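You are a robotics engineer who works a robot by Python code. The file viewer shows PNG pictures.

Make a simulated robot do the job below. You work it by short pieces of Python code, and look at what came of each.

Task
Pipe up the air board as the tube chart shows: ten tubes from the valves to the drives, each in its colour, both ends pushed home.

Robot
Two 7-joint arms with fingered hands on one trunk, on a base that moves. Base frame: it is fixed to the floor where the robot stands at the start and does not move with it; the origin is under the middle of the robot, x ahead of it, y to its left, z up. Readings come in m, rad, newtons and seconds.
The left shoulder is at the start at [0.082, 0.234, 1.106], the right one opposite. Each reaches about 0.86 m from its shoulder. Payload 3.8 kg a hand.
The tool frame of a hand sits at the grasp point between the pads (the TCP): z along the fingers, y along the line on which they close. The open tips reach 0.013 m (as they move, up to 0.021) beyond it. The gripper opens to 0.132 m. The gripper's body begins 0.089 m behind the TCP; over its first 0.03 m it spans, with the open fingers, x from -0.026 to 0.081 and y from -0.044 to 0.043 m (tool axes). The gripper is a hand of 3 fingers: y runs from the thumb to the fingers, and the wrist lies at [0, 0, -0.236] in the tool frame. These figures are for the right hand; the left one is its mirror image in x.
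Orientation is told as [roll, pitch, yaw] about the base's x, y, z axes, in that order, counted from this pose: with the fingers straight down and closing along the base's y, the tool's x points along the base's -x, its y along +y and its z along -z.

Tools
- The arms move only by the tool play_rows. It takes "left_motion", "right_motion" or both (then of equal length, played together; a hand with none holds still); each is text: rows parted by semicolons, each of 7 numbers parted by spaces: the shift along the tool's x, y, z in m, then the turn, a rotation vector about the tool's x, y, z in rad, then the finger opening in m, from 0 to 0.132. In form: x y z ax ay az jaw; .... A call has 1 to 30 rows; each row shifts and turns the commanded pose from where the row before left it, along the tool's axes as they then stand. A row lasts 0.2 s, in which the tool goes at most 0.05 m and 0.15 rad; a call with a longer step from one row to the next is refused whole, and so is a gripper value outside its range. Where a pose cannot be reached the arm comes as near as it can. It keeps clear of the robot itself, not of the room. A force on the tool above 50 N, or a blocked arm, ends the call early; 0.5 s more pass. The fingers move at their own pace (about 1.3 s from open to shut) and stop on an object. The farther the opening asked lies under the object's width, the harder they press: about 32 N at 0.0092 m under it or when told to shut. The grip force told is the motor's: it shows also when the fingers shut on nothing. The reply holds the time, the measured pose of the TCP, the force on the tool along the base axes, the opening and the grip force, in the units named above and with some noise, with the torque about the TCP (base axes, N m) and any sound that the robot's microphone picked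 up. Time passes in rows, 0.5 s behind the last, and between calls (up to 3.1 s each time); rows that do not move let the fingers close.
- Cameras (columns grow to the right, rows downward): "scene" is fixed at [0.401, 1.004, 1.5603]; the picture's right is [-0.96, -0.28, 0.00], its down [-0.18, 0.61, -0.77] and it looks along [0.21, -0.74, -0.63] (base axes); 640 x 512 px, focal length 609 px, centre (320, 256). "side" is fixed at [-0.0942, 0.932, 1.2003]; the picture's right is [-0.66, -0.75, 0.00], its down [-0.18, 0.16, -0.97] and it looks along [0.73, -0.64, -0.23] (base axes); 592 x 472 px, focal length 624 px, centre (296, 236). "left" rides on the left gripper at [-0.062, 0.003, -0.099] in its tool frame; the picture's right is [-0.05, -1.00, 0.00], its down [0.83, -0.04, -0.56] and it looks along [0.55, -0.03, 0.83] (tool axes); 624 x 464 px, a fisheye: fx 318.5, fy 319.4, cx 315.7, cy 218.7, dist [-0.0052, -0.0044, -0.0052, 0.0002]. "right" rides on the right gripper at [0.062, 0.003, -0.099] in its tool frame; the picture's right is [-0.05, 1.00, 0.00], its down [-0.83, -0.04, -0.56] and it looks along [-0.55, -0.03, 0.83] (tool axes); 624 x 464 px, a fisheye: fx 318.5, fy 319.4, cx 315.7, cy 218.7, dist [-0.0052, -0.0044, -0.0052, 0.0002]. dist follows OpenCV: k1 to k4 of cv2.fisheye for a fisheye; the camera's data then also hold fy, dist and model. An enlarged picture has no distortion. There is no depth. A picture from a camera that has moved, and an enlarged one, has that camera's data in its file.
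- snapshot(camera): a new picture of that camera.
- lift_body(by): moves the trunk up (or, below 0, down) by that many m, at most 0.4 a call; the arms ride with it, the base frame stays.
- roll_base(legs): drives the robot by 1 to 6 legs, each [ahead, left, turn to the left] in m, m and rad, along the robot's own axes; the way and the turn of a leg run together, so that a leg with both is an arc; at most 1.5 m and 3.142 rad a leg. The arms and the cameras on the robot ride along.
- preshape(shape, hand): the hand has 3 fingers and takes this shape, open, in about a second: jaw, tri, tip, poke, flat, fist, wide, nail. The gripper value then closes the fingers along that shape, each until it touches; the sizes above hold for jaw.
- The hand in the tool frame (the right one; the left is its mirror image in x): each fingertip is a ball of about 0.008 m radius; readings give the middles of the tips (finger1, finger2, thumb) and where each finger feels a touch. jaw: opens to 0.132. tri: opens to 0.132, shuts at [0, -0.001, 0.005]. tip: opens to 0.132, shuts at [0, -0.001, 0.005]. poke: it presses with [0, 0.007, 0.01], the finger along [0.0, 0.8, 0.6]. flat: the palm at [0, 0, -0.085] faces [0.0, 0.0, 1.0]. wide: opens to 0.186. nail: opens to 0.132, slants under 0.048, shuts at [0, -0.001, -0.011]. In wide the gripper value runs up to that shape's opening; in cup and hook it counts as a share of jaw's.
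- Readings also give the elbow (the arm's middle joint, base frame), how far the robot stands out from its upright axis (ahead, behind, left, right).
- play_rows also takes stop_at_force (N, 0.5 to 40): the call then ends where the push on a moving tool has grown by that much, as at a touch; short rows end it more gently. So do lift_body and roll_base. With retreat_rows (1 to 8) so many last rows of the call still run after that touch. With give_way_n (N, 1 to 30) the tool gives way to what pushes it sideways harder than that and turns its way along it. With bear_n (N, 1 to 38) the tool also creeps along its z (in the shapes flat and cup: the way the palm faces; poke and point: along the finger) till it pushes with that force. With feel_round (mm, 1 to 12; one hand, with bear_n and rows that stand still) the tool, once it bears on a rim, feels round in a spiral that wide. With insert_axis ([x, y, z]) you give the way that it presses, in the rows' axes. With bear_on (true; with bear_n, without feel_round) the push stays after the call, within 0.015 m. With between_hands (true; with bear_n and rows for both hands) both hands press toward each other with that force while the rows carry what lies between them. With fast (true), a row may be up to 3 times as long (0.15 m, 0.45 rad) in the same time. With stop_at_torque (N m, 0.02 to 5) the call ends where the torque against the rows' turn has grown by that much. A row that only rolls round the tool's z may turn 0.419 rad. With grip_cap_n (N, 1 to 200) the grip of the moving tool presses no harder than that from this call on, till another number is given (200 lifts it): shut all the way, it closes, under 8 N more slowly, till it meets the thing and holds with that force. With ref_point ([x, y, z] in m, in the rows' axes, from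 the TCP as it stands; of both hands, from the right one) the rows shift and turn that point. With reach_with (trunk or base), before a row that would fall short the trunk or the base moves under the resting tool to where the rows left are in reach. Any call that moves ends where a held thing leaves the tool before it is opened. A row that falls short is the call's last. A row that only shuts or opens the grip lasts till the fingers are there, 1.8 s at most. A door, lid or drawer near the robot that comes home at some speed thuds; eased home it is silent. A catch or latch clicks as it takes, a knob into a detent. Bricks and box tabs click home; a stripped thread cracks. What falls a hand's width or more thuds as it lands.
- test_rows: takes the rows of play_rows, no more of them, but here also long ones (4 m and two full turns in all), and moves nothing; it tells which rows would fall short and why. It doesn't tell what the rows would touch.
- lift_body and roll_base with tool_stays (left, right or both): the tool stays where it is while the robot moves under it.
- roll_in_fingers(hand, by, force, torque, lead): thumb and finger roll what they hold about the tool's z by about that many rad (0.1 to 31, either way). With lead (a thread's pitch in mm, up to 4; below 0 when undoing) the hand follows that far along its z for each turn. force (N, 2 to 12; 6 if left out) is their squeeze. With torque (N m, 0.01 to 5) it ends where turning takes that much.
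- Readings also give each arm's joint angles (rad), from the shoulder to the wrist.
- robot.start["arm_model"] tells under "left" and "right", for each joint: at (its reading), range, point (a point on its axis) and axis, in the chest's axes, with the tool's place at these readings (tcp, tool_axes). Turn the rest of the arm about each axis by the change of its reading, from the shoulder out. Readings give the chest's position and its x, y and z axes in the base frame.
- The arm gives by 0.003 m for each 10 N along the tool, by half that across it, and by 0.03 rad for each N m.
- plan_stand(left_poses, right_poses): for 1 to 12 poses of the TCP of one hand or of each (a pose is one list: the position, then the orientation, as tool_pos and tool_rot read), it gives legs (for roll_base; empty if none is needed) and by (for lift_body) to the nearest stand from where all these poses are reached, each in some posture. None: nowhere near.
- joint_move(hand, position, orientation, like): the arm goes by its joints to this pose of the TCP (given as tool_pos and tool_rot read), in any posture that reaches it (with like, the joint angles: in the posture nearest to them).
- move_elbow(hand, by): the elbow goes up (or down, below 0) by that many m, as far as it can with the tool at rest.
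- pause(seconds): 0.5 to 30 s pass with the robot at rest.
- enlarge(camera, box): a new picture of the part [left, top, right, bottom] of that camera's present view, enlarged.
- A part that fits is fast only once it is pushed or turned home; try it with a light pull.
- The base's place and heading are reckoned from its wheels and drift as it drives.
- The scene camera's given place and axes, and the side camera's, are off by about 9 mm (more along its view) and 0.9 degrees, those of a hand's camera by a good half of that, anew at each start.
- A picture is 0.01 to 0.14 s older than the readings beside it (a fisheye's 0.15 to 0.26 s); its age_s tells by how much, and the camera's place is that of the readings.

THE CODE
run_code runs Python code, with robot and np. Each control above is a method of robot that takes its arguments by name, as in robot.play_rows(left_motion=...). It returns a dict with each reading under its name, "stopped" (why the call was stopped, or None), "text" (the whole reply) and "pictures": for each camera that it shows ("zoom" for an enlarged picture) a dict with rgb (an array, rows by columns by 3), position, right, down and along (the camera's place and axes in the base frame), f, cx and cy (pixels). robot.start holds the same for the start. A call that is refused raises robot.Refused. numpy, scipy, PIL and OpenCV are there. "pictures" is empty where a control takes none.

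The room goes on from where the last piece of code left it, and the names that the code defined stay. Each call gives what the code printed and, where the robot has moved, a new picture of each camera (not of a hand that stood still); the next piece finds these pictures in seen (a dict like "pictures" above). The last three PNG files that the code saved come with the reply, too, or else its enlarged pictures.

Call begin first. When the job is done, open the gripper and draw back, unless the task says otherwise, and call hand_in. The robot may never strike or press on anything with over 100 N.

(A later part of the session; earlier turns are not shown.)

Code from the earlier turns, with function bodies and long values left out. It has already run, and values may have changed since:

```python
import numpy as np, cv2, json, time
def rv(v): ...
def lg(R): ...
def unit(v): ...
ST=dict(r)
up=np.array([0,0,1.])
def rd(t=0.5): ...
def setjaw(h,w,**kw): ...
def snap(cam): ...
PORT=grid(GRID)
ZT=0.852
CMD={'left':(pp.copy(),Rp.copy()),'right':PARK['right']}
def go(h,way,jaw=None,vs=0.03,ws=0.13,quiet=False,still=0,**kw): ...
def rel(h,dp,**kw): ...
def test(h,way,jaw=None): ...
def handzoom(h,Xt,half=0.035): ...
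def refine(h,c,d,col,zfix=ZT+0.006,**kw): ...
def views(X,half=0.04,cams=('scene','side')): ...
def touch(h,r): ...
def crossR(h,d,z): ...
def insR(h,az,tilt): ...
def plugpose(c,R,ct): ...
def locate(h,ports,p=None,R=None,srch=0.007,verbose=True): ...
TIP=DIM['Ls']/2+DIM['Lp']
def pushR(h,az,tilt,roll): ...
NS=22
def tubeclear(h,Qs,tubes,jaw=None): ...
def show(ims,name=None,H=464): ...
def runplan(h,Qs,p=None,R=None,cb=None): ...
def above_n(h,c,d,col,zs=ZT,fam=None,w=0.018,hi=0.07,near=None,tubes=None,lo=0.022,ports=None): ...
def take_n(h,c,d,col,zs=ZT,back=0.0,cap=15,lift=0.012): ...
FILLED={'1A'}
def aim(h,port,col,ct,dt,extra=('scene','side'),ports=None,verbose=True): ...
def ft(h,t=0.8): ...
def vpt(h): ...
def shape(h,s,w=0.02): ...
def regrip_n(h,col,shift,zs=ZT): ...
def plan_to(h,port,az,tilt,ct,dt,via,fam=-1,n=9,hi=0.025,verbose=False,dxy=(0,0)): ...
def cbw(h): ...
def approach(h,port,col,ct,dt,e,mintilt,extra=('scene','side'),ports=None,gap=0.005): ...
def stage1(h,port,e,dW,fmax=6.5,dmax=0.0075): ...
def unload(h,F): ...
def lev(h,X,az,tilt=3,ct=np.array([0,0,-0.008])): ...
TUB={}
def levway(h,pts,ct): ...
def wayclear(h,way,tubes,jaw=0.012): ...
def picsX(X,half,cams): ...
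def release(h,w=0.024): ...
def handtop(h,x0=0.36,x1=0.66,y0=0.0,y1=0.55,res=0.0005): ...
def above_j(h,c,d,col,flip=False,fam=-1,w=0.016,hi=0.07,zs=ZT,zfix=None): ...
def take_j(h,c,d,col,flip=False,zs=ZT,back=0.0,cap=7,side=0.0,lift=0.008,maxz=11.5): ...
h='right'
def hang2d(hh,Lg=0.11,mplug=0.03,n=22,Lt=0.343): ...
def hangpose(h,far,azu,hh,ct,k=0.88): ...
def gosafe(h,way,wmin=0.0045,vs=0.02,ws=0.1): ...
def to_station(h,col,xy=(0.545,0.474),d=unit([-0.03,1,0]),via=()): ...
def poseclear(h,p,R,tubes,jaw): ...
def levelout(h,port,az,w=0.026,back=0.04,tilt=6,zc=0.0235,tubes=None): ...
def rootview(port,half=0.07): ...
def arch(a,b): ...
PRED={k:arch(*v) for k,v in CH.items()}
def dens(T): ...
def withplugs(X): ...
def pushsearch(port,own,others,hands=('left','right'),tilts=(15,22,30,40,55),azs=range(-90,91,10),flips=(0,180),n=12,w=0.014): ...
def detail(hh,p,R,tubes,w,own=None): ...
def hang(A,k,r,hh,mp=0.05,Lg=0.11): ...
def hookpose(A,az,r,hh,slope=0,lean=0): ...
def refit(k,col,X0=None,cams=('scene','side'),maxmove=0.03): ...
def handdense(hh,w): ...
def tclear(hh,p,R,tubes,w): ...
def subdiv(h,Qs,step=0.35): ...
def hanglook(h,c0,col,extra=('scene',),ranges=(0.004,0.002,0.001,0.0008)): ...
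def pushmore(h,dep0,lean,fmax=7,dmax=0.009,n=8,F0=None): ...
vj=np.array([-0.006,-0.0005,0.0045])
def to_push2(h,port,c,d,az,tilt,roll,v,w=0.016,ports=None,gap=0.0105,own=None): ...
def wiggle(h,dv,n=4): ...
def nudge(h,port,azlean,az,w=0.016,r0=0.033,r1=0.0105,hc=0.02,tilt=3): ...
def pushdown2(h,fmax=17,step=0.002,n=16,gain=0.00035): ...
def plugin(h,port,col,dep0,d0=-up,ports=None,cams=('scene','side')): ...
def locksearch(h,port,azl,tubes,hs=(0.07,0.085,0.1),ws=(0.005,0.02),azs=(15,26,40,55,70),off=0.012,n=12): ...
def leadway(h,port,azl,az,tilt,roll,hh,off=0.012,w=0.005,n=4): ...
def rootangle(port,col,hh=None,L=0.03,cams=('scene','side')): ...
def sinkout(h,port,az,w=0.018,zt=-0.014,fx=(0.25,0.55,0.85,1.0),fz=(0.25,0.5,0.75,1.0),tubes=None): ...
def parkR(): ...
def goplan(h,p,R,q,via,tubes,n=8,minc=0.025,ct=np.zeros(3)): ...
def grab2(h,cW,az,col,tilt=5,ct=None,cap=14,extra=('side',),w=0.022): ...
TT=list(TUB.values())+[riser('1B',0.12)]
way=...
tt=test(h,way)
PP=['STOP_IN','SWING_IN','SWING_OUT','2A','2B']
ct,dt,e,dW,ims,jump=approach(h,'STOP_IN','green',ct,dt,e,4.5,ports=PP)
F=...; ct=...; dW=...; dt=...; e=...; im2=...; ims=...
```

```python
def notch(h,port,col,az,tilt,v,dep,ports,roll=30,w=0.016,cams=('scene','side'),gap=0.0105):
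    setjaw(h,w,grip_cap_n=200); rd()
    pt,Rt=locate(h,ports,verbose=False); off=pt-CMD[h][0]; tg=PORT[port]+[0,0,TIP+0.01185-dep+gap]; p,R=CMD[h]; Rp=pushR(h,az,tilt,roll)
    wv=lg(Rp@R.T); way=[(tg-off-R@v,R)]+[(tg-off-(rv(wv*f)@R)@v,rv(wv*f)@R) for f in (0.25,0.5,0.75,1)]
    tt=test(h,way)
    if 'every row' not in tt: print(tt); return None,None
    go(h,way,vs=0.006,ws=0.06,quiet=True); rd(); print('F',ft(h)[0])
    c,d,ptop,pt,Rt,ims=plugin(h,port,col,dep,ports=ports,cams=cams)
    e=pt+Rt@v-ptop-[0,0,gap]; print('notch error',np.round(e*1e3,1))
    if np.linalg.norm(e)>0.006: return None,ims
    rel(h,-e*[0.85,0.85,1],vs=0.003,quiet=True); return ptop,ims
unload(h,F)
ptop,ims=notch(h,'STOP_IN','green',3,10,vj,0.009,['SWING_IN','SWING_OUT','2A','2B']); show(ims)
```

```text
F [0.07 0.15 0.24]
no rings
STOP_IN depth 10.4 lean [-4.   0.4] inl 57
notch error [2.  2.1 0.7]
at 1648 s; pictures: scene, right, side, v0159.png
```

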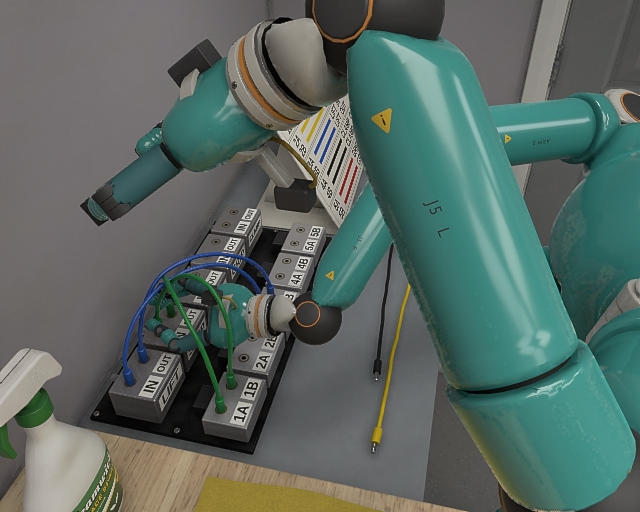

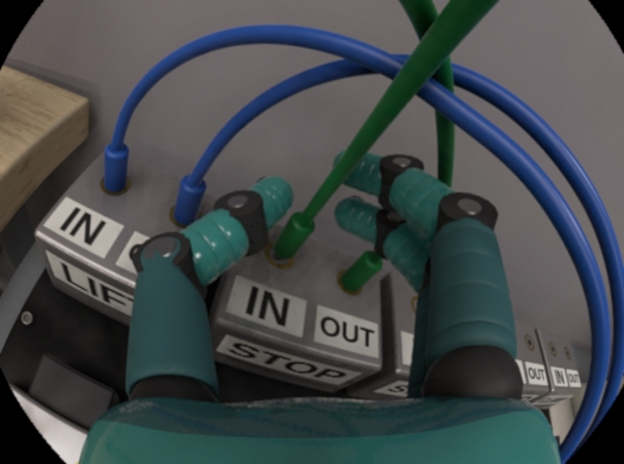

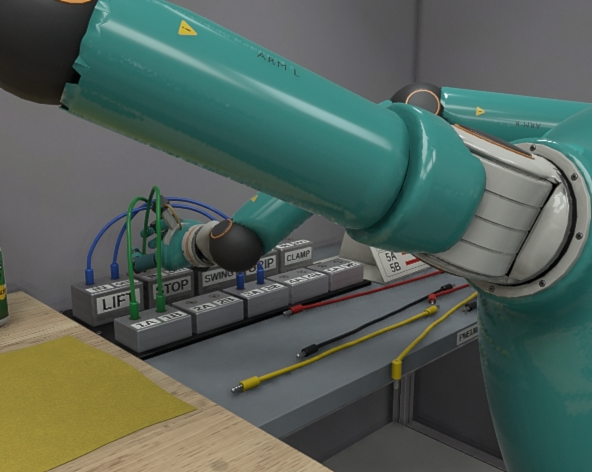

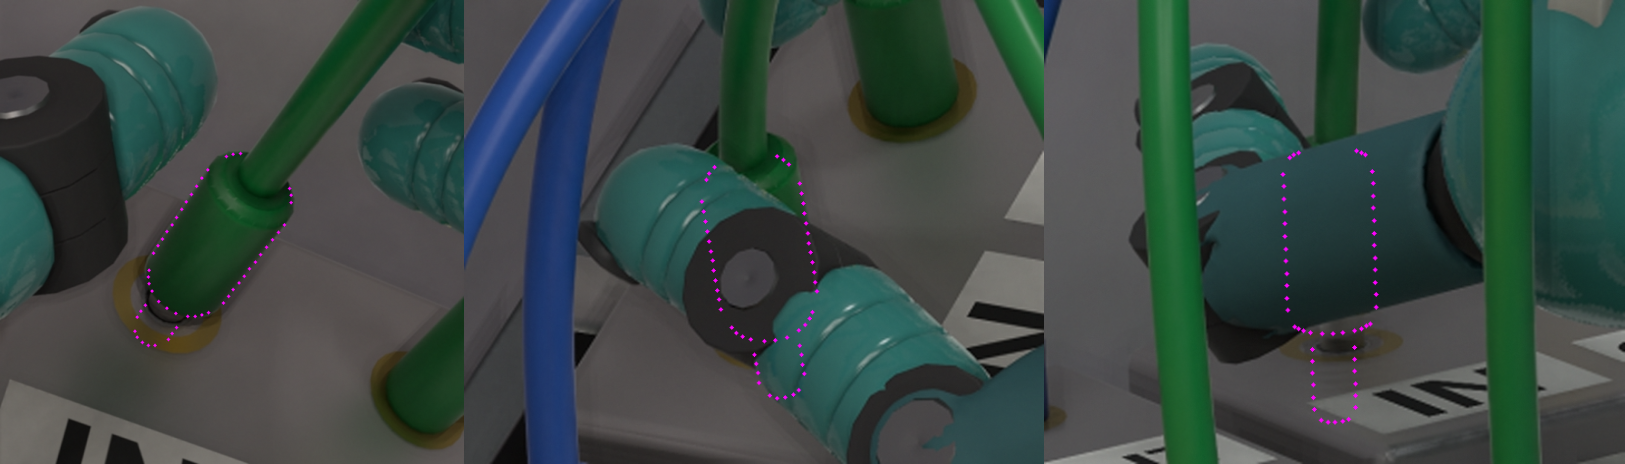

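```python
setjaw(h,0.0,grip_cap_n=14); print(ST[h+'_grip_width'])
sn=pushdown2(h)
if sn: release(h,0.018); FILLED.add('STOP_IN')
c,d,ptop,pt,Rt,ims=plugin(h,'STOP_IN','green',0.0143 if sn else 0.01,ports=['SWING_IN','SWING_OUT','2A','2B']); show(ims+[snap(h)['rgb']])
```

```text
0.0
0.2mm F[-0.1, -0.2, 1.3] w0.0 
1.2mm F[0.1, -0.1, 4.4] w0.0 
1.8mm F[-0.3, -0.1, 5.6] w0.0 
2.8mm F[-0.8, 0.4, 7.2] w0.0 
3.5mm F[-1.0, -0.1, 8.3] w0.0 
3.8mm F[-0.7, 0.6, 10.5] w0.0 
3.9mm F[-1.7, 0.5, 11.8] w0.0 
6.1mm F[-1.1, 0.3, 12.3] w0.0 
9.3mm F[-1.0, 0.3, 12.3] w0.0 ['heard: snap'] 
lat [-0.9  0.3  0. ]
right at [0.7837 0.4664 0.9457] cmd-meas [ -1.3  -1.8 -10.2] 0.9deg F [-2.0, 1.1, 14.2] w 0.0 g 14.1 q [ 2.36 -0.12 -2.3   0.97  0.8  -1.07 -2.98]
home push [-2.04  1.09 12.55]
right at [0.7836 0.4663 0.9477] cmd-meas [-1.2 -1.7 -3.9] 0.3deg F [-0.7, 0.4, 4.6] w 0.0 g 14.1 q [ 2.38 -0.11 -2.29  0.98  0.81 -1.07 -2.99]
no rings
STOP_IN depth 15.6 lean [-3.3  2.3] inl 40
at 1664 s; pictures: scene, right, side, v0160.png
```

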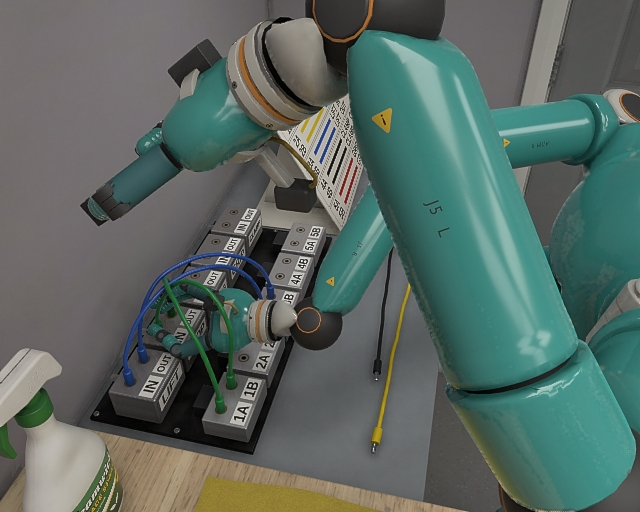

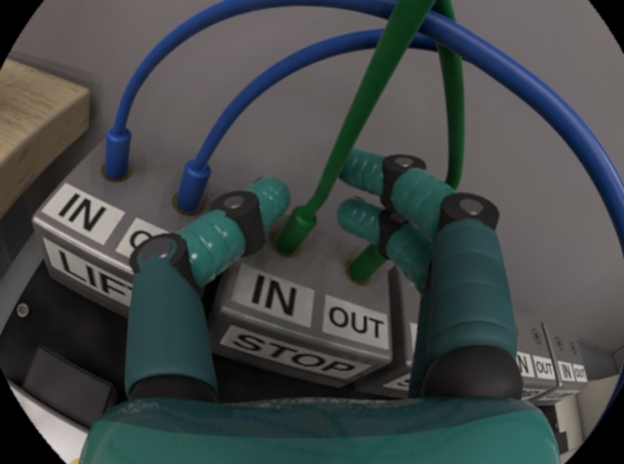

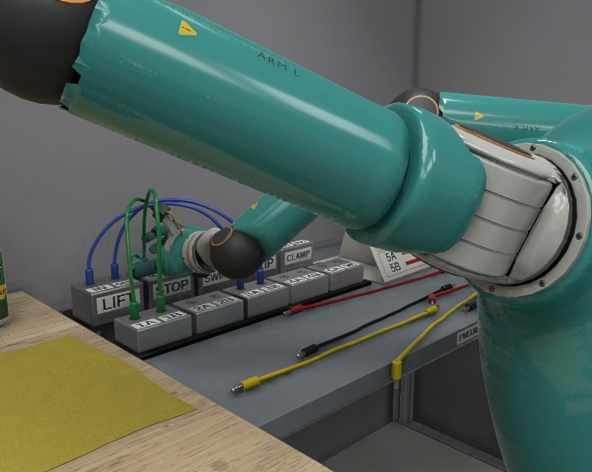

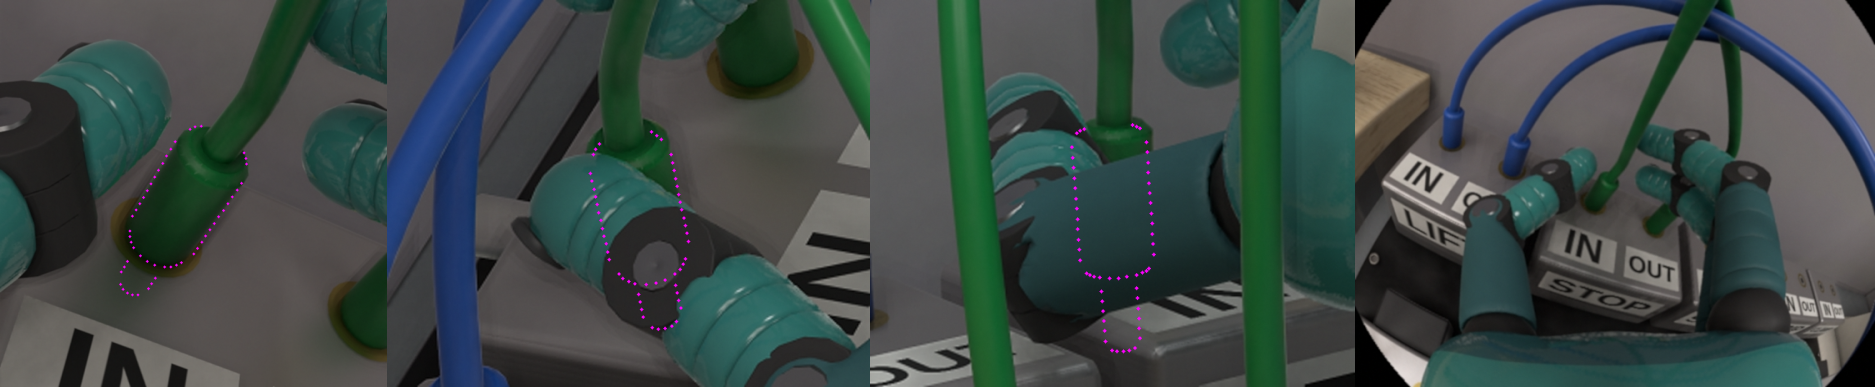

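```python
PS=PORT['STOP_IN']; v=np.array([0,0,0.005])
p,R=CMD[h]; p1,R1=lev(h,PS+[-0.006,0,0.034],3,5,v); wv=lg(R1@R.T); a=p+R@v; b=p1+R1@v
way=[((a+(b-a)*f)-(rv(wv*f)@R)@v,rv(wv*f)@R) for f in (0.5,1)]+levway(h,[([0.762,0.457,0.948],4,5),([0.735,0.450,0.95],5,5),([0.70,0.440,0.952],6,5),([0.655,0.432,0.955],7,5),([0.60,0.425,0.965],12,5)],v)
wayclear(h,way,TT,jaw=0.016); setjaw(h,0.016)
for P in way:
    go(h,P,vs=0.01,ws=0.07,quiet=True); F,T=ft(h); print(F)
    if np.linalg.norm(F)>1.0: break
X0=PRED['g_b']+np.sin(np.linspace(0,np.pi,NS+1))[:,None]**2*[-0.03,0,-0.005]
ims=refit('g_b','green',X0,maxmove=0.05); show(ims+[P['rgb'] for P in views(PS+[0,0,0.03],0.06)])
```

```text
room 0.007 tubes [0.001 0.022 0.016 0.007]
room 0.011 tubes [0.001 0.016 0.016 0.007]
room 0.011 tubes [0.002 0.016 0.016 0.007]
room 0.013 tubes [0.015 0.017 0.035 0.014]
room 0.018 tubes [0.033 0.008 0.04  0.013]
room 0.038 tubes [0.06  0.009 0.043 0.018]
room 0.041 tubes [0.08  0.026 0.057 0.04 ]
[-0.1   0.14  0.04]
[-0.12  0.12  0.21]
[ 0.17 -0.11 -0.31]
[ 0.09  0.25 -0.07]
[ 0.08  0.15 -0.02]
[ 0.1  -0.06 -0.2 ]
[-0.16 -0.04  0.  ]
g_b moved 13.8
at 1679 s; pictures: scene, right, side, v0161.png
```

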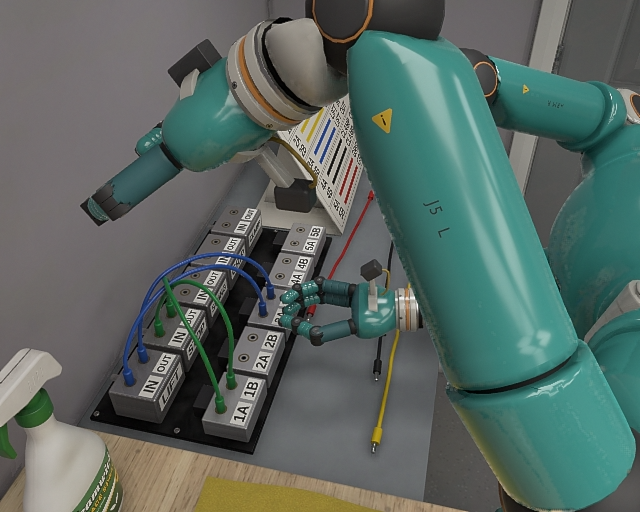

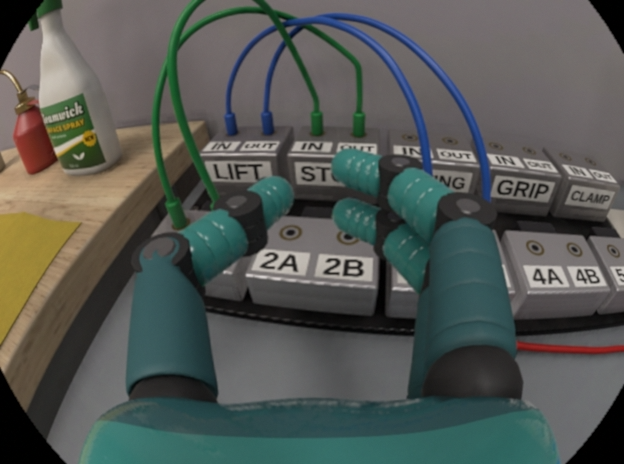

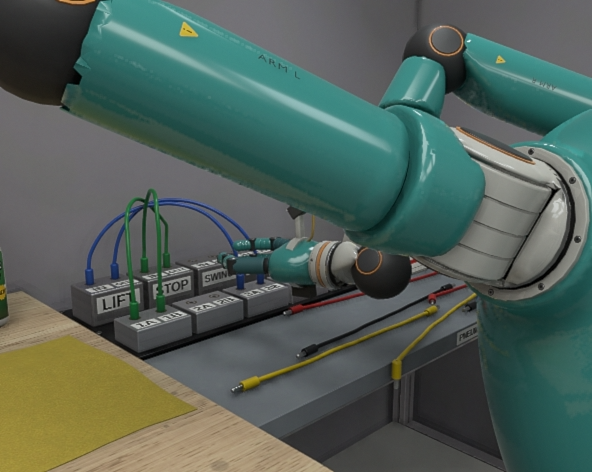

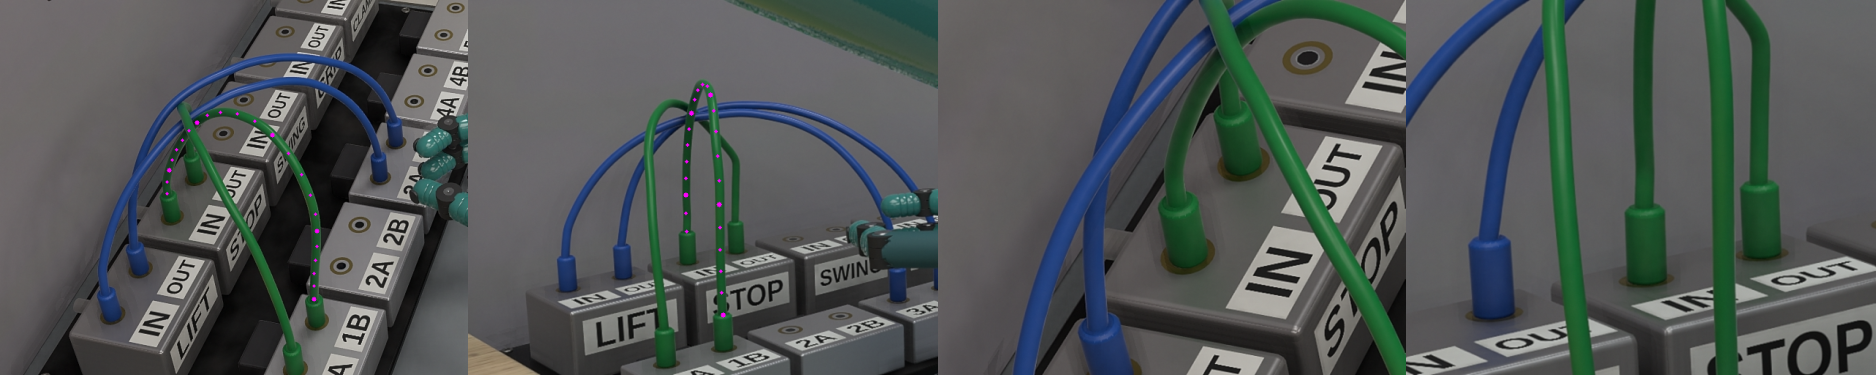

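```python
_=refit('g_a','green'); _=refit('b_a','blue'); _=refit('b_b','blue')
way=levway(h,[([0.575,0.44,1.03],20,15)],v); go(h,way,vs=0.03,quiet=True)
shape(h,'nail',0.018)
out=above_n(h,np.array([0.452,0.515,0.856]),unit([-0.02,1,0]),'yellow',fam=-1,tubes=list(TUB.values()))
if out is not None:
    c,d,im=out; print(c,d); show([im])
```

```text
g_a moved 6.8
b_a moved 11.0
b_b moved 5.8
right at [0.573  0.4385 1.0342] cmd-meas [-2.5 -0.1 -2.9] 0.2deg F [-0.5, -0.3, -0.3] w 0.0164 g 0.0 q [ 2.7   0.3  -1.88  2.05  0.68 -1.42 -2.36]
right [ 2.29 -0.01 -1.34  1.14  1.77 -1.54 -1.53] marg 0.39 clear 0.050 elbow [0.44 0.22 1.16]
jmove right 0.066 table 0.118 stopped None [2.295, -0.007, -1.351, 1.145, 1.782, -1.525, -1.527] err [ 0.9 -1.2  0.4]
plug yellow [0.4476 0.514  0.858 ] [-0.0049  1.     -0.003 ] inl 50 / 55 
shift [-4.3977 -1.0299  2.0068]
[0.4476 0.514  0.858 ] [-0.0049  1.      0.    ]
at 1687 s; pictures: scene, right, side, v0162.png
```

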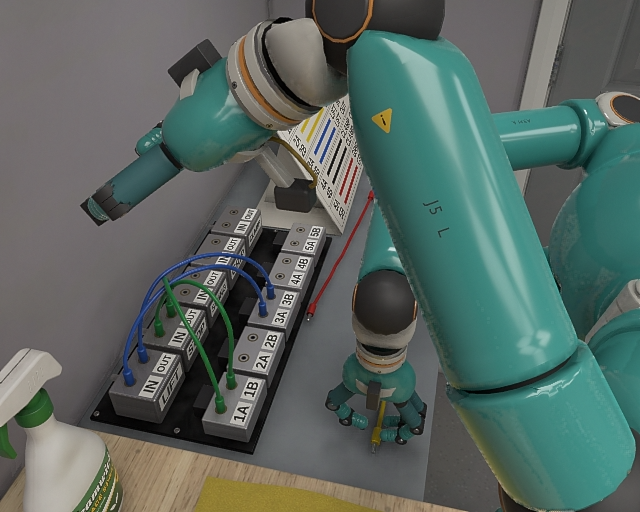

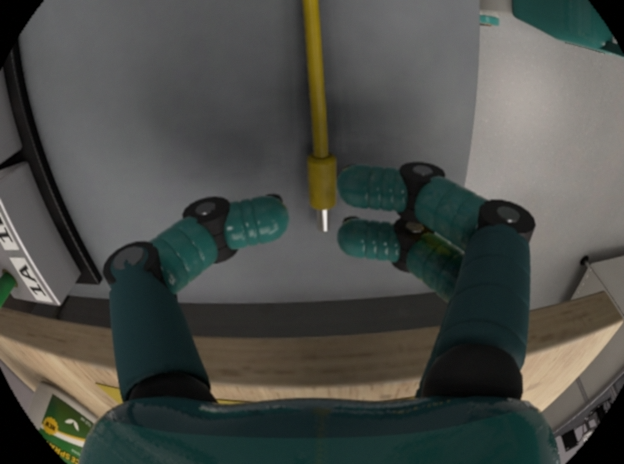

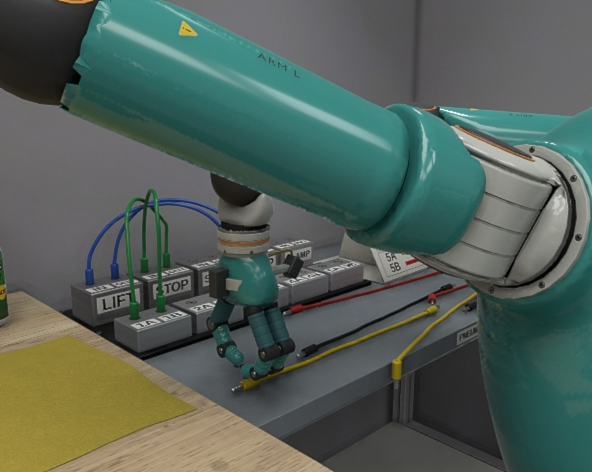

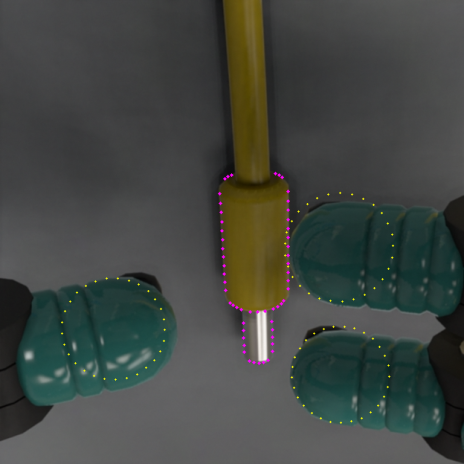

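```python
def pick_n(h,c,d,col,back=0.0012):
    go(h,(np.array([c[0],c[1],ZT+0.019]),crossR(h,d,-up)),still=2,quiet=True); rd()
    c,d,im,inl=refine(h,c,d,col,zfix=0.856); d=unit([d[0],d[1],0])
    out=take_n(h,c,d,col,back=back)
    if out is None: return None,None,[im]
    ct,dt,ims=out; sx=1 if h=='right' else -1
    if abs(sx*ct[0]+0.0015)>0.0011: ct,dt,im2=regrip_n(h,col,-(sx*ct[0]+0.0015)); ims+=im2
    print(np.round(ct*1e3,1),np.round(dt,3)); return ct,dt,[im]+ims
ct,dt,ims=pick_n(h,c,d,'yellow'); show(ims)
if ct is not None:
    rel(h,[0,0,0.045],vs=0.012,quiet=True); print(ST[h+'_grip_width'])
    for az in (12,18,24,30):
        Ri=insR(h,az,3); p_,_=plugpose(PORT['2A']+[0,0,0.018],Ri,ct); print(az,detail(h,p_,Ri,TUB,0.018))
    Qs,pi_,Ri,ok=plan_to(h,'2A',20,3,ct,dt,via=[(0.49,0.48,0.955),(0.56,0.45,0.975)],dxy=(-0.03,-0.012),verbose=True)
    print(ok,'tubeclear',tubeclear(h,Qs,list(TUB.values()),jaw=0.012))
```

```text
plug yellow [0.4472 0.515  0.856 ] [-0.0026  1.      0.0038] inl 47 / 53 
shift [-0.4249  0.9884 -1.9622]
probe 15.4 of 24.0 mm stopped F [0.3, 0.1, 0.6] touch None []
tips z-zs [6.7 6.7 7.9] tcp z-zs -4.4
w 0.0073 15.2 [[0.0126, 0.0117, -0.0114], [-0.0119, 0.0113, -0.0112], [0.0004, -0.0129, -0.0125]] [[0.01, 0.0053, -0.0107], [-0.0118, 0.0052, -0.0112], [0.0008, -0.0071, -0.0101]]
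plug yellow [-0.0003 -0.0005 -0.0091] [-0.9998 -0.0148 -0.0167] inl 37 / 44 
w 0.0071 14.8 [[0.0114, 0.0051, -0.01], [-0.0107, 0.0043, -0.0113], [0.0006, -0.0074, -0.0099]]
plug yellow [-0.0003 -0.0006 -0.0096] [-1.      0.002   0.0045] inl 37 / 46 
[-0.3 -0.6 -9.6] [-1.     0.002  0.004]
0.0071
12 g_a Tmid 43 | b_a F1kn 28 | b_b F1kn 65 | g_b Tmid 6 | valves F2mid -5
18 g_a Tmid 46 | b_a F1kn 22 | b_b F1kn 60 | g_b Tmid 10 | valves F2mid -5
24 g_a Tmid 50 | b_a F2kn 17 | b_b F1kn 57 | g_b Tmid 15 | valves F2mid -5
30 g_a Tmid 53 | b_a F2kn 14 | b_b F2kn 55 | g_b Tmid 19 | valves F2mid -5
right [ 2.19  0.14 -2.04  1.61  0.12 -1.47 -2.38] marg 0.53 clear 0.031 elbow [0.48 0.16 1.13]
[ 2.3   0.02 -1.36  1.33  1.56 -1.56 -1.57] [0.461 0.502 0.927] pin [-0.22  0.97 -0.08] z [ 0.23 -0.02 -0.97] clr 0.054 table other 0.117
[ 2.35  0.04 -1.4   1.47  1.41 -1.59 -1.67] [0.475 0.491 0.941] pin [-0.4   0.89 -0.22] z [ 0.45 -0.02 -0.9 ] clr 0.063 table other 0.091
[ 2.4   0.07 -1.46  1.61  1.25 -1.62 -1.77] [0.49  0.48  0.955] pin [-0.5   0.77 -0.41] z [ 0.63  0.01 -0.78] clr 0.068 table other 0.078
[ 2.42  0.1  -1.54  1.71  1.08 -1.63 -1.87] [0.513 0.47  0.962] pin [-0.52  0.63 -0.58] z [ 0.77  0.05 -0.64] clr 0.075 table other 0.078
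[ 2.42  0.13 -1.63  1.8   0.91 -1.64 -1.97] [0.537 0.46  0.968] pin [-0.48  0.49 -0.73] z [ 0.86  0.1  -0.5 ] clr 0.078 table other 0.088
[ 2.41  0.17 -1.72  1.86  0.72 -1.64 -2.07] [0.56  0.45  0.975] pin [-0.4   0.36 -0.85] z [ 0.92  0.16 -0.37] clr 0.082 valves other 0.111
[ 2.37  0.18 -1.82  1.86  0.53 -1.62 -2.17] [0.583 0.448 0.964] pin [-0.31  0.23 -0.92] z [ 0.94  0.23 -0.26] clr 0.055 valves other 0.142
[ 2.32  0.19 -1.91  1.84  0.35 -1.6  -2.27] [0.607 0.447 0.954] pin [-0.19  0.11 -0.98] z [ 0.95  0.29 -0.16] clr 0.035 valves other 0.178
[ 2.28  0.18 -2.01  1.78  0.17 -1.57 -2.37] [0.63  0.445 0.943] pin [-0.04 -0.02 -1.  ] z [ 0.94  0.34 -0.05] clr 0.028 valves other 0.216
clear 0.028 other 0.078
True tubeclear 0.03803957847462937
at 1707 s; pictures: scene, right, side, v0163.png
```

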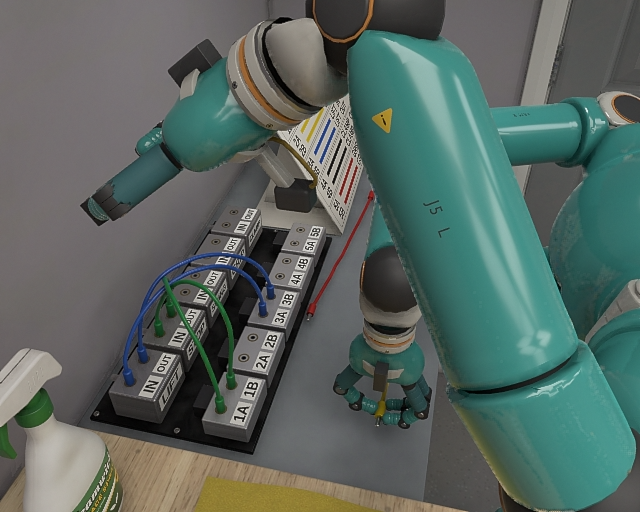

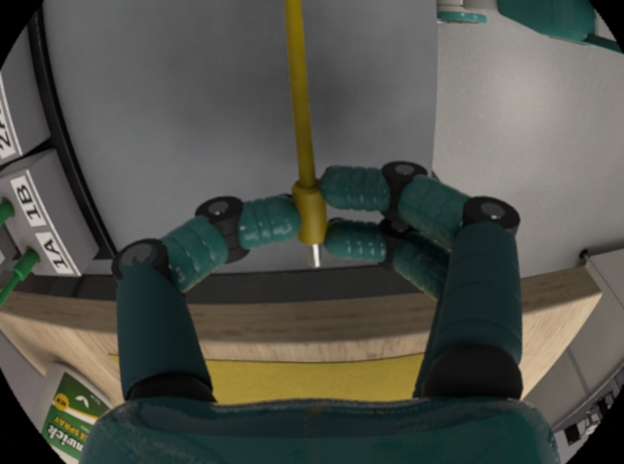

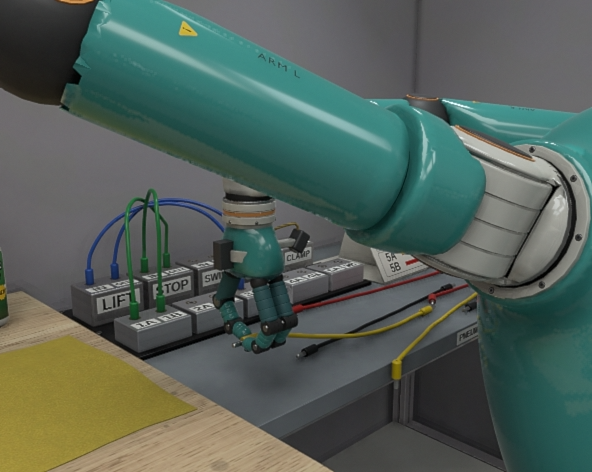

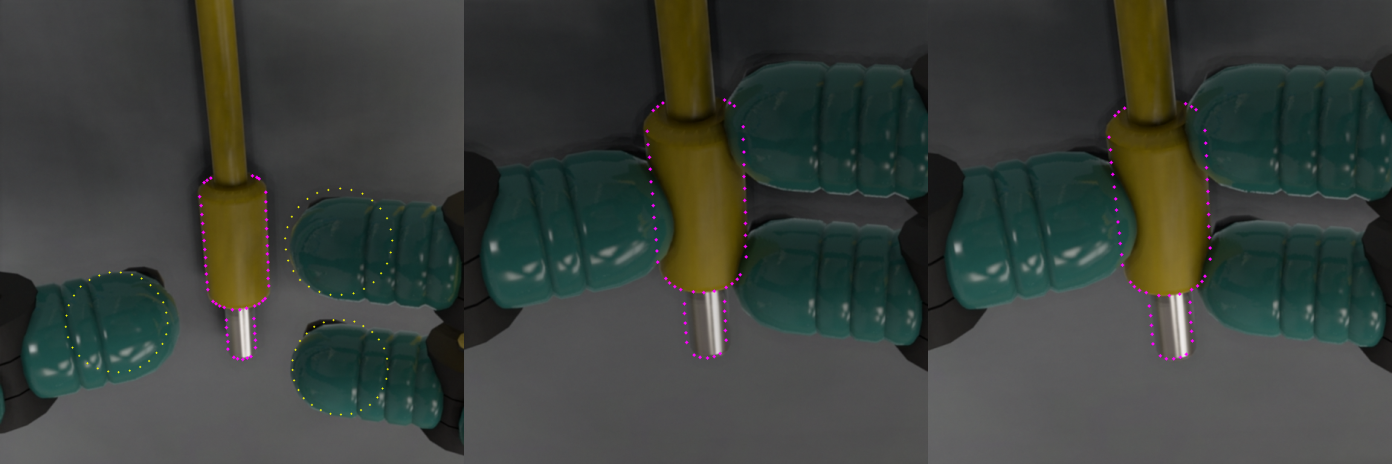

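```python
def bring(h,port,col,ct,dt,Qs,pi_,Ri,PP,mintilt=1.5):
    ok=runplan(h,Qs,pi_,Ri,cb=cbw(h)); rd()
    if not ok: return None
    ct,dt,e,dW,ims=aim(h,port,col,ct,dt,ports=PP)
    if np.linalg.norm(e[:2])>0.06 or ST[h+'_grip_width']<0.004: show(ims); return None
    mv=np.array([-e[0]*0.85,-e[1]*0.85,-0.006]); rel(h,mv,vs=0.01,quiet=True); e=e+mv
    ct,dt,e,dW,ims,jump=approach(h,port,col,ct,dt,e,mintilt,ports=PP); print(ST[h+'_grip_width']); show(ims)
    return ct,dt,e,dW
PP=['2A','2B','SWING_IN','SWING_OUT','GRIP_IN','4A']
out=bring(h,'2A','yellow',ct,dt,Qs,pi_,Ri,PP)
if out: ct,dt,e,dW=out
```

```text
7.1 7.0 7.0 6.8 6.5 6.4 6.4 6.4 6.1 right at [0.6391 0.4481 0.9429] cmd-meas [ 0.1  0.  -0.2] 0.3deg F [-0.1, -1.0, 0.8] w 0.0061 g 14.4 q [ 2.27  0.18 -2.01  1.78  0.17 -1.57 -2.37]
locate [('SWING_IN', 0.9), ('SWING_OUT', 0.69)] dp [ 0.5 -0.9  1. ] dr [ 0.02 -0.06 -0.04] res 0.08
ct [-0.5 -0.7 -8.2] dt [-0.999 -0.033 -0.03 ] tip-port [-30.3 -12.3  26. ] d [-0.088  0.006 -0.996] inl 72
locate [('2A', 0.81), ('2B', 0.64), ('SWING_IN', 0.88), ('SWING_OUT', 0.88)] dp [0.3 0.2 1.6] dr [-0.01 -0.18 -0.1 ] res 0.08
ct [-0.3 -0.6 -8. ] dt [-0.995 -0.083 -0.061] tip-port [-2.3  1.7  5.8] d [-0.097  0.019 -0.995] inl 68
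in-hand tip change 1.4 mm
0.0061
at 1718 s; pictures: scene, right, side, v0164.png
```

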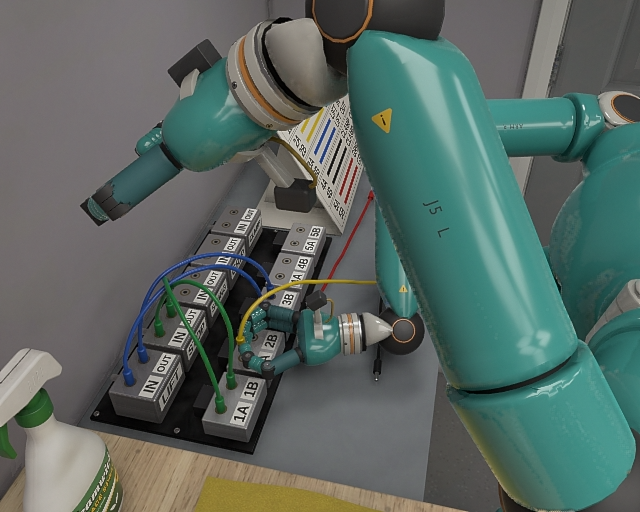

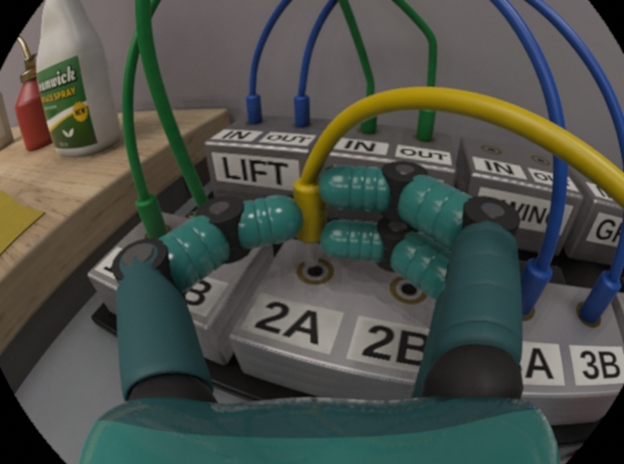

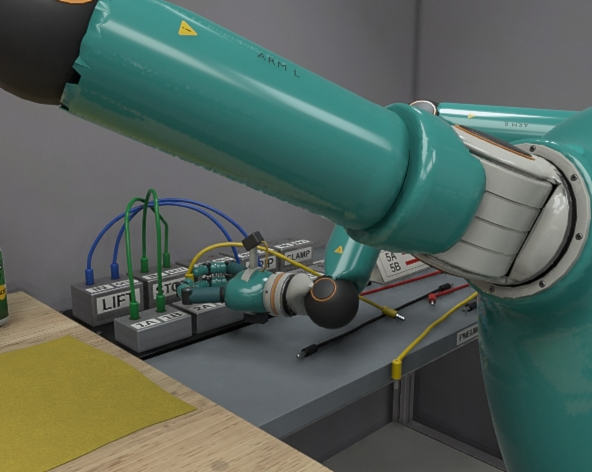

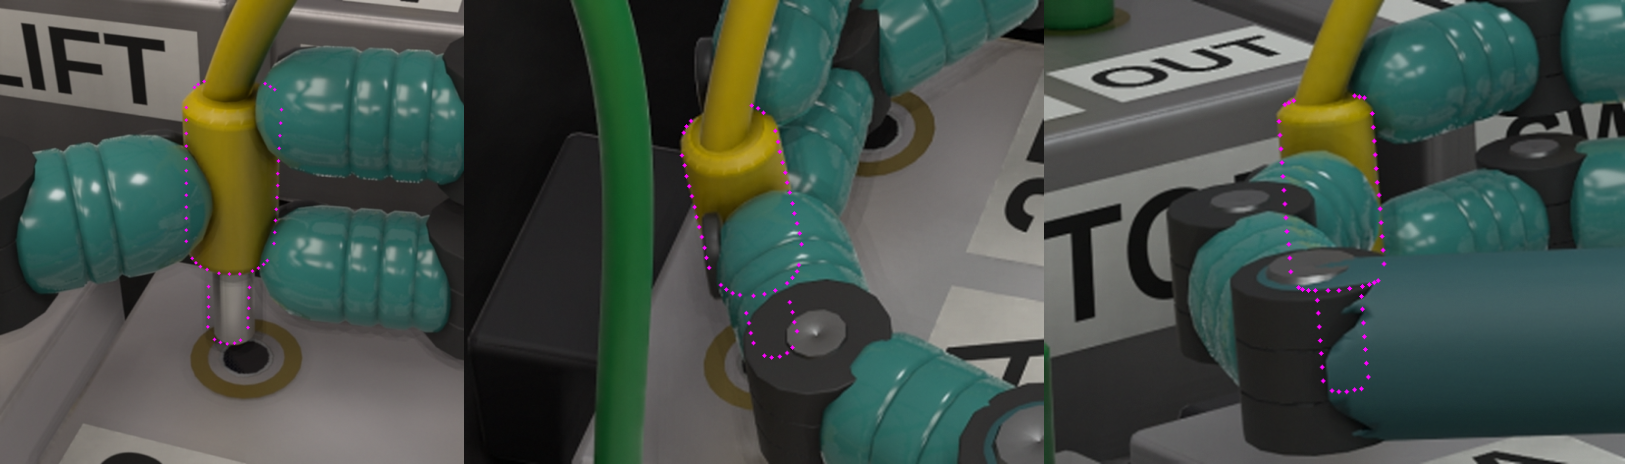

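```python
def centre_in(h,port,col,ct,dt,e,PP,fmax=6.5,dmax=0.0078):
    rel(h,[-e[0],-e[1],-(e[2]-0.003)],vs=0.003,quiet=True); rd()
    ct,dt,e,dW,ims=aim(h,port,col,ct,dt,ports=PP)
    if np.linalg.norm(e[:2])>0.002: show(ims); return None
    dep,F=stage1(h,port,e,dW,fmax=fmax,dmax=dmax)
    ct,dt,e,dW,im2=aim(h,port,col,ct,dt,ports=PP); show(ims[:1]+im2); return ct,dt,-e[2],F
out=centre_in(h,'2A','yellow',ct,dt,e,PP)
if out: ct,dt,dep,F=out
```

```text
locate [('2A', 0.76), ('SWING_IN', 0.88), ('SWING_OUT', 0.88)] dp [-0.2 -1.3  1.7] dr [-0.   -0.04 -0.09] res 0.07
ct [-0.6 -0.5 -7.8] dt [-0.997 -0.05  -0.061] tip-port [ 0.6 -1.1  2.9] d [-0.089 -0.012 -0.996] inl 59
0.2/0.2 F[0.1, -0.1, 0.0] T0.06 w6.1
1.4/1.2 F[0.1, -0.2, 0.4] T0.05 w6.1
2.6/1.6 F[-0.3, 0.2, 1.8] T0.06 w6.1
3.8/3.1 F[0.1, 0.1, 1.2] T0.05 w6.1
5.0/3.5 F[0.3, 0.2, 2.5] T0.03 w6.1
6.2/4.2 F[0.7, 0.1, 3.5] T0.09 w6.1
7.4/4.8 F[0.5, 0.2, 4.4] T0.07 w5.7
8.6/6.6 F[1.2, 0.3, 3.4] T0.06 w5.6
9.8/6.8 F[0.5, 1.2, 5.0] T0.07 w5.6
11.0/6.7 F[0.5, 1.0, 7.2] T0.14 w5.6
locate [('SWING_IN', 0.86), ('SWING_OUT', 0.86), ('GRIP_IN', 0.85)] dp [ 0.  -0.5  1.8] dr [ 0.05 -0.06 -0.04] res 0.06
ct [-0.4 -0.6 -7.1] dt [-1.    -0.025  0.017] tip-port [ 0.6 -0.3 -8.7] d [-0.004 -0.007 -1.   ] inl 66
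at 1730 s; pictures: scene, right, side, v0165.png
```

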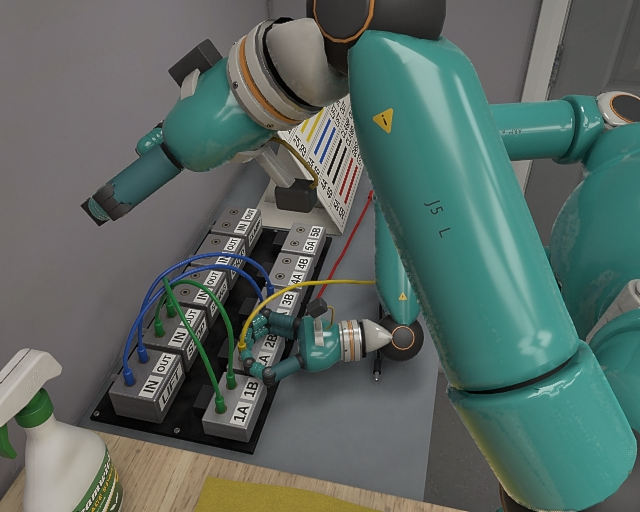

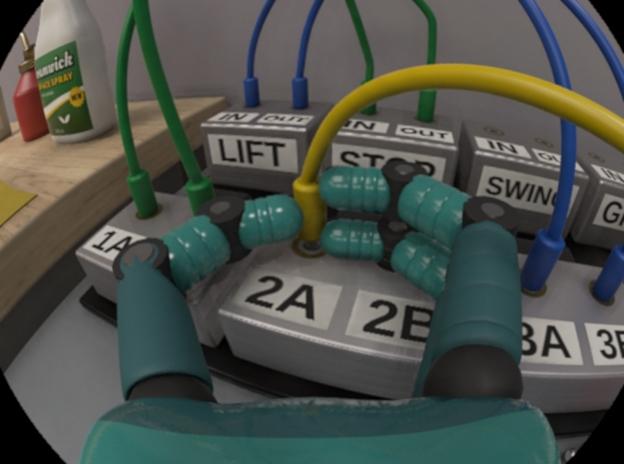

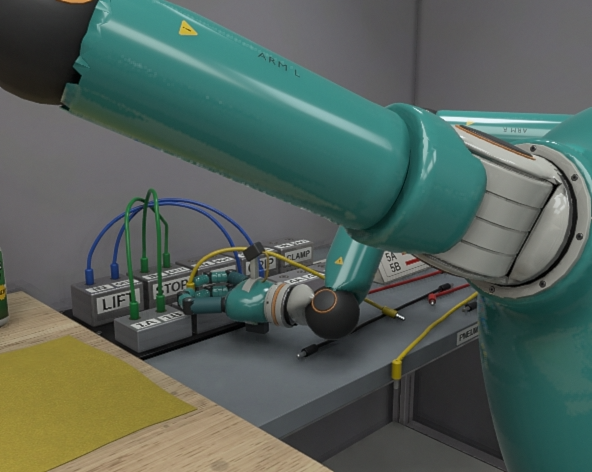

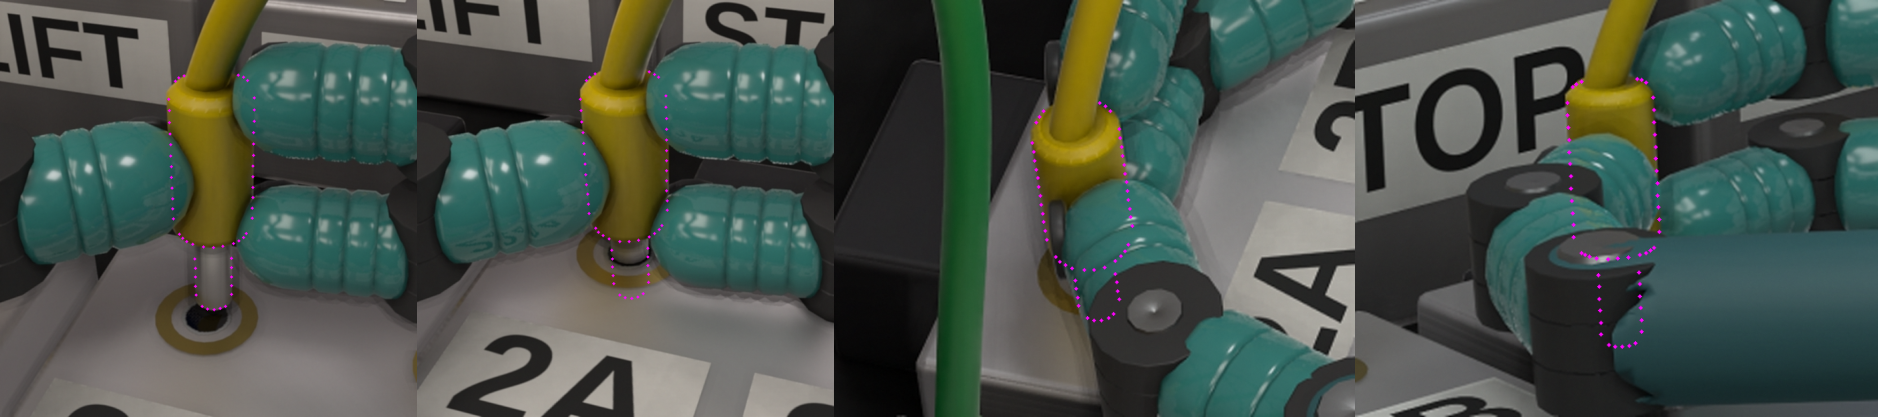

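```python
unload(h,F); vn=vpt(h)-[0,0,0.0022]
ptop,ims=notch(h,'2A','yellow',21,20,vn,dep,['2B','SWING_IN','SWING_OUT','GRIP_IN','4A']); show(ims+[handzoom(h,vn,0.035)['rgb']])
```

```text
F [ 0.07  0.03 -0.26]
2A depth 8.1 lean [-1.3 -2.6] inl 58
notch error [ 1.3  1.7 -3. ]
at 1739 s; pictures: scene, right, side, v0166.png
```

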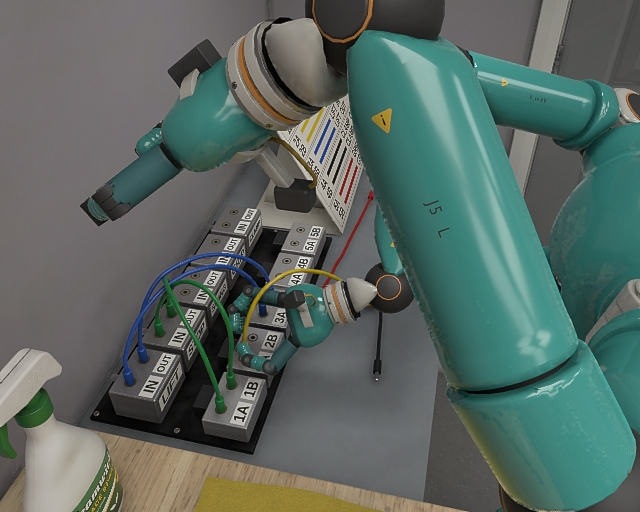

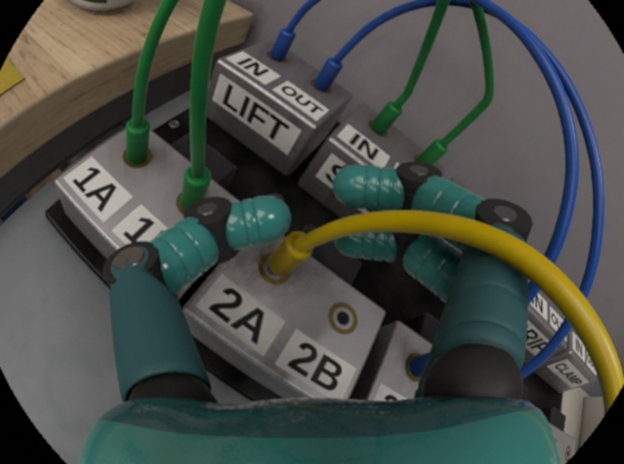

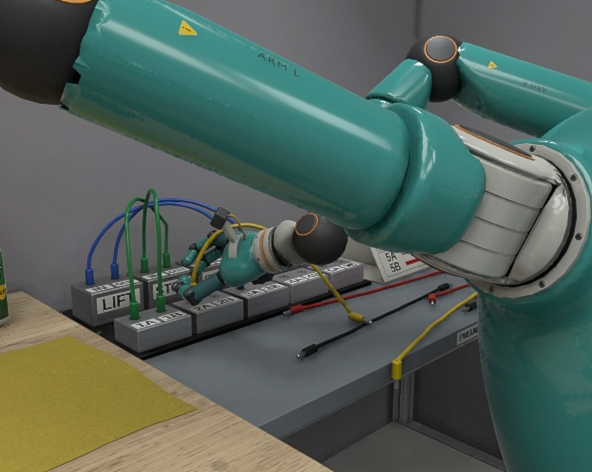

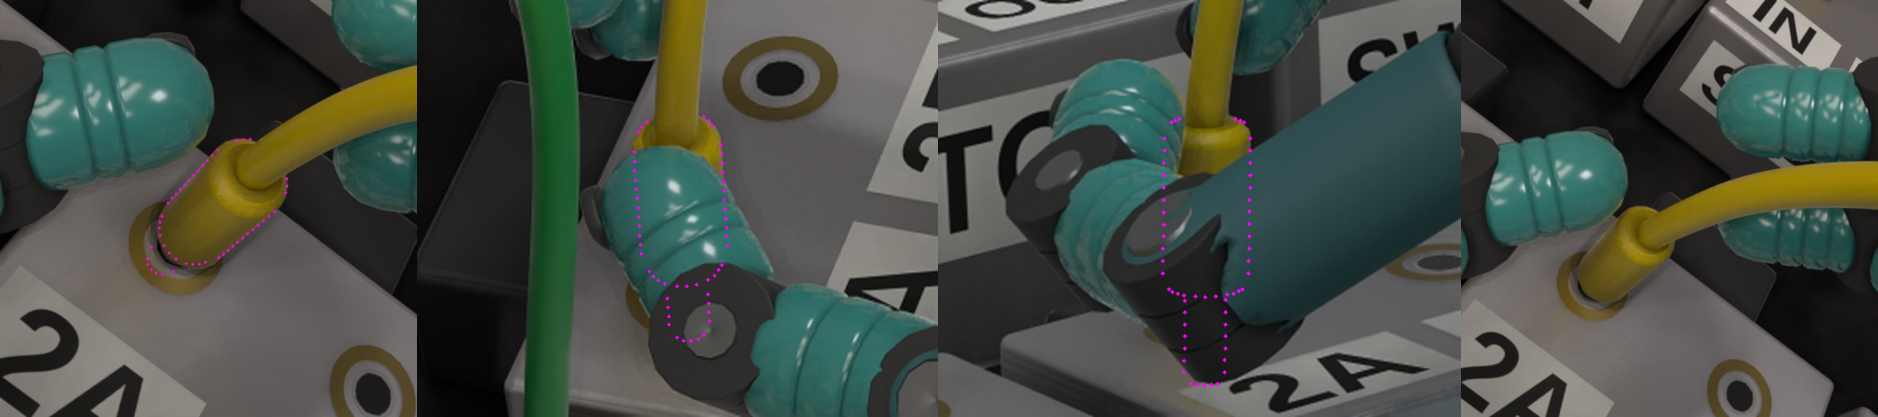

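```python
def seat(h,port,col,ports,w=0.018,cams=('scene','side')):
    setjaw(h,0.0,grip_cap_n=14); sn=pushdown2(h)
    if sn: release(h,w); FILLED.add(port)
    c,d,ptop,pt,Rt,ims=plugin(h,port,col,0.0143 if sn else 0.01,ports=ports,cams=cams); show(ims); return sn
sn=seat(h,'2A','yellow',['2B','SWING_IN','SWING_OUT','GRIP_IN','4A'])
```

```text
1.4mm F[-0.0, 0.0, 1.6] w0.2 
3.3mm F[0.5, -0.0, 3.3] w0.2 
3.9mm F[0.1, 0.2, 4.8] w0.2 
5.4mm F[0.3, -0.2, 5.9] w0.2 
6.1mm F[0.4, -0.2, 7.4] w0.2 
8.2mm F[-0.1, -0.2, 9.6] w0.2 
8.7mm F[0.9, -1.3, 11.9] w0.2 
11.4mm F[0.6, 0.0, 8.8] w0.2 ['heard: snap'] 
lat [ 0.2 -0.3  0. ]
right at [0.6732 0.4626 0.9206] cmd-meas [-0.8  1.5 -6.7] 0.6deg F [0.4, 0.3, 11.3] w 0.0002 g 13.9 q [ 2.48  0.14 -2.13  1.64  0.52 -1.1  -2.84]
home push [ 0.39 -0.11 11.44]
2A depth 14.8 lean [-0.3  0.1] inl 40
at 1754 s; pictures: scene, right, side, v0167.png
```

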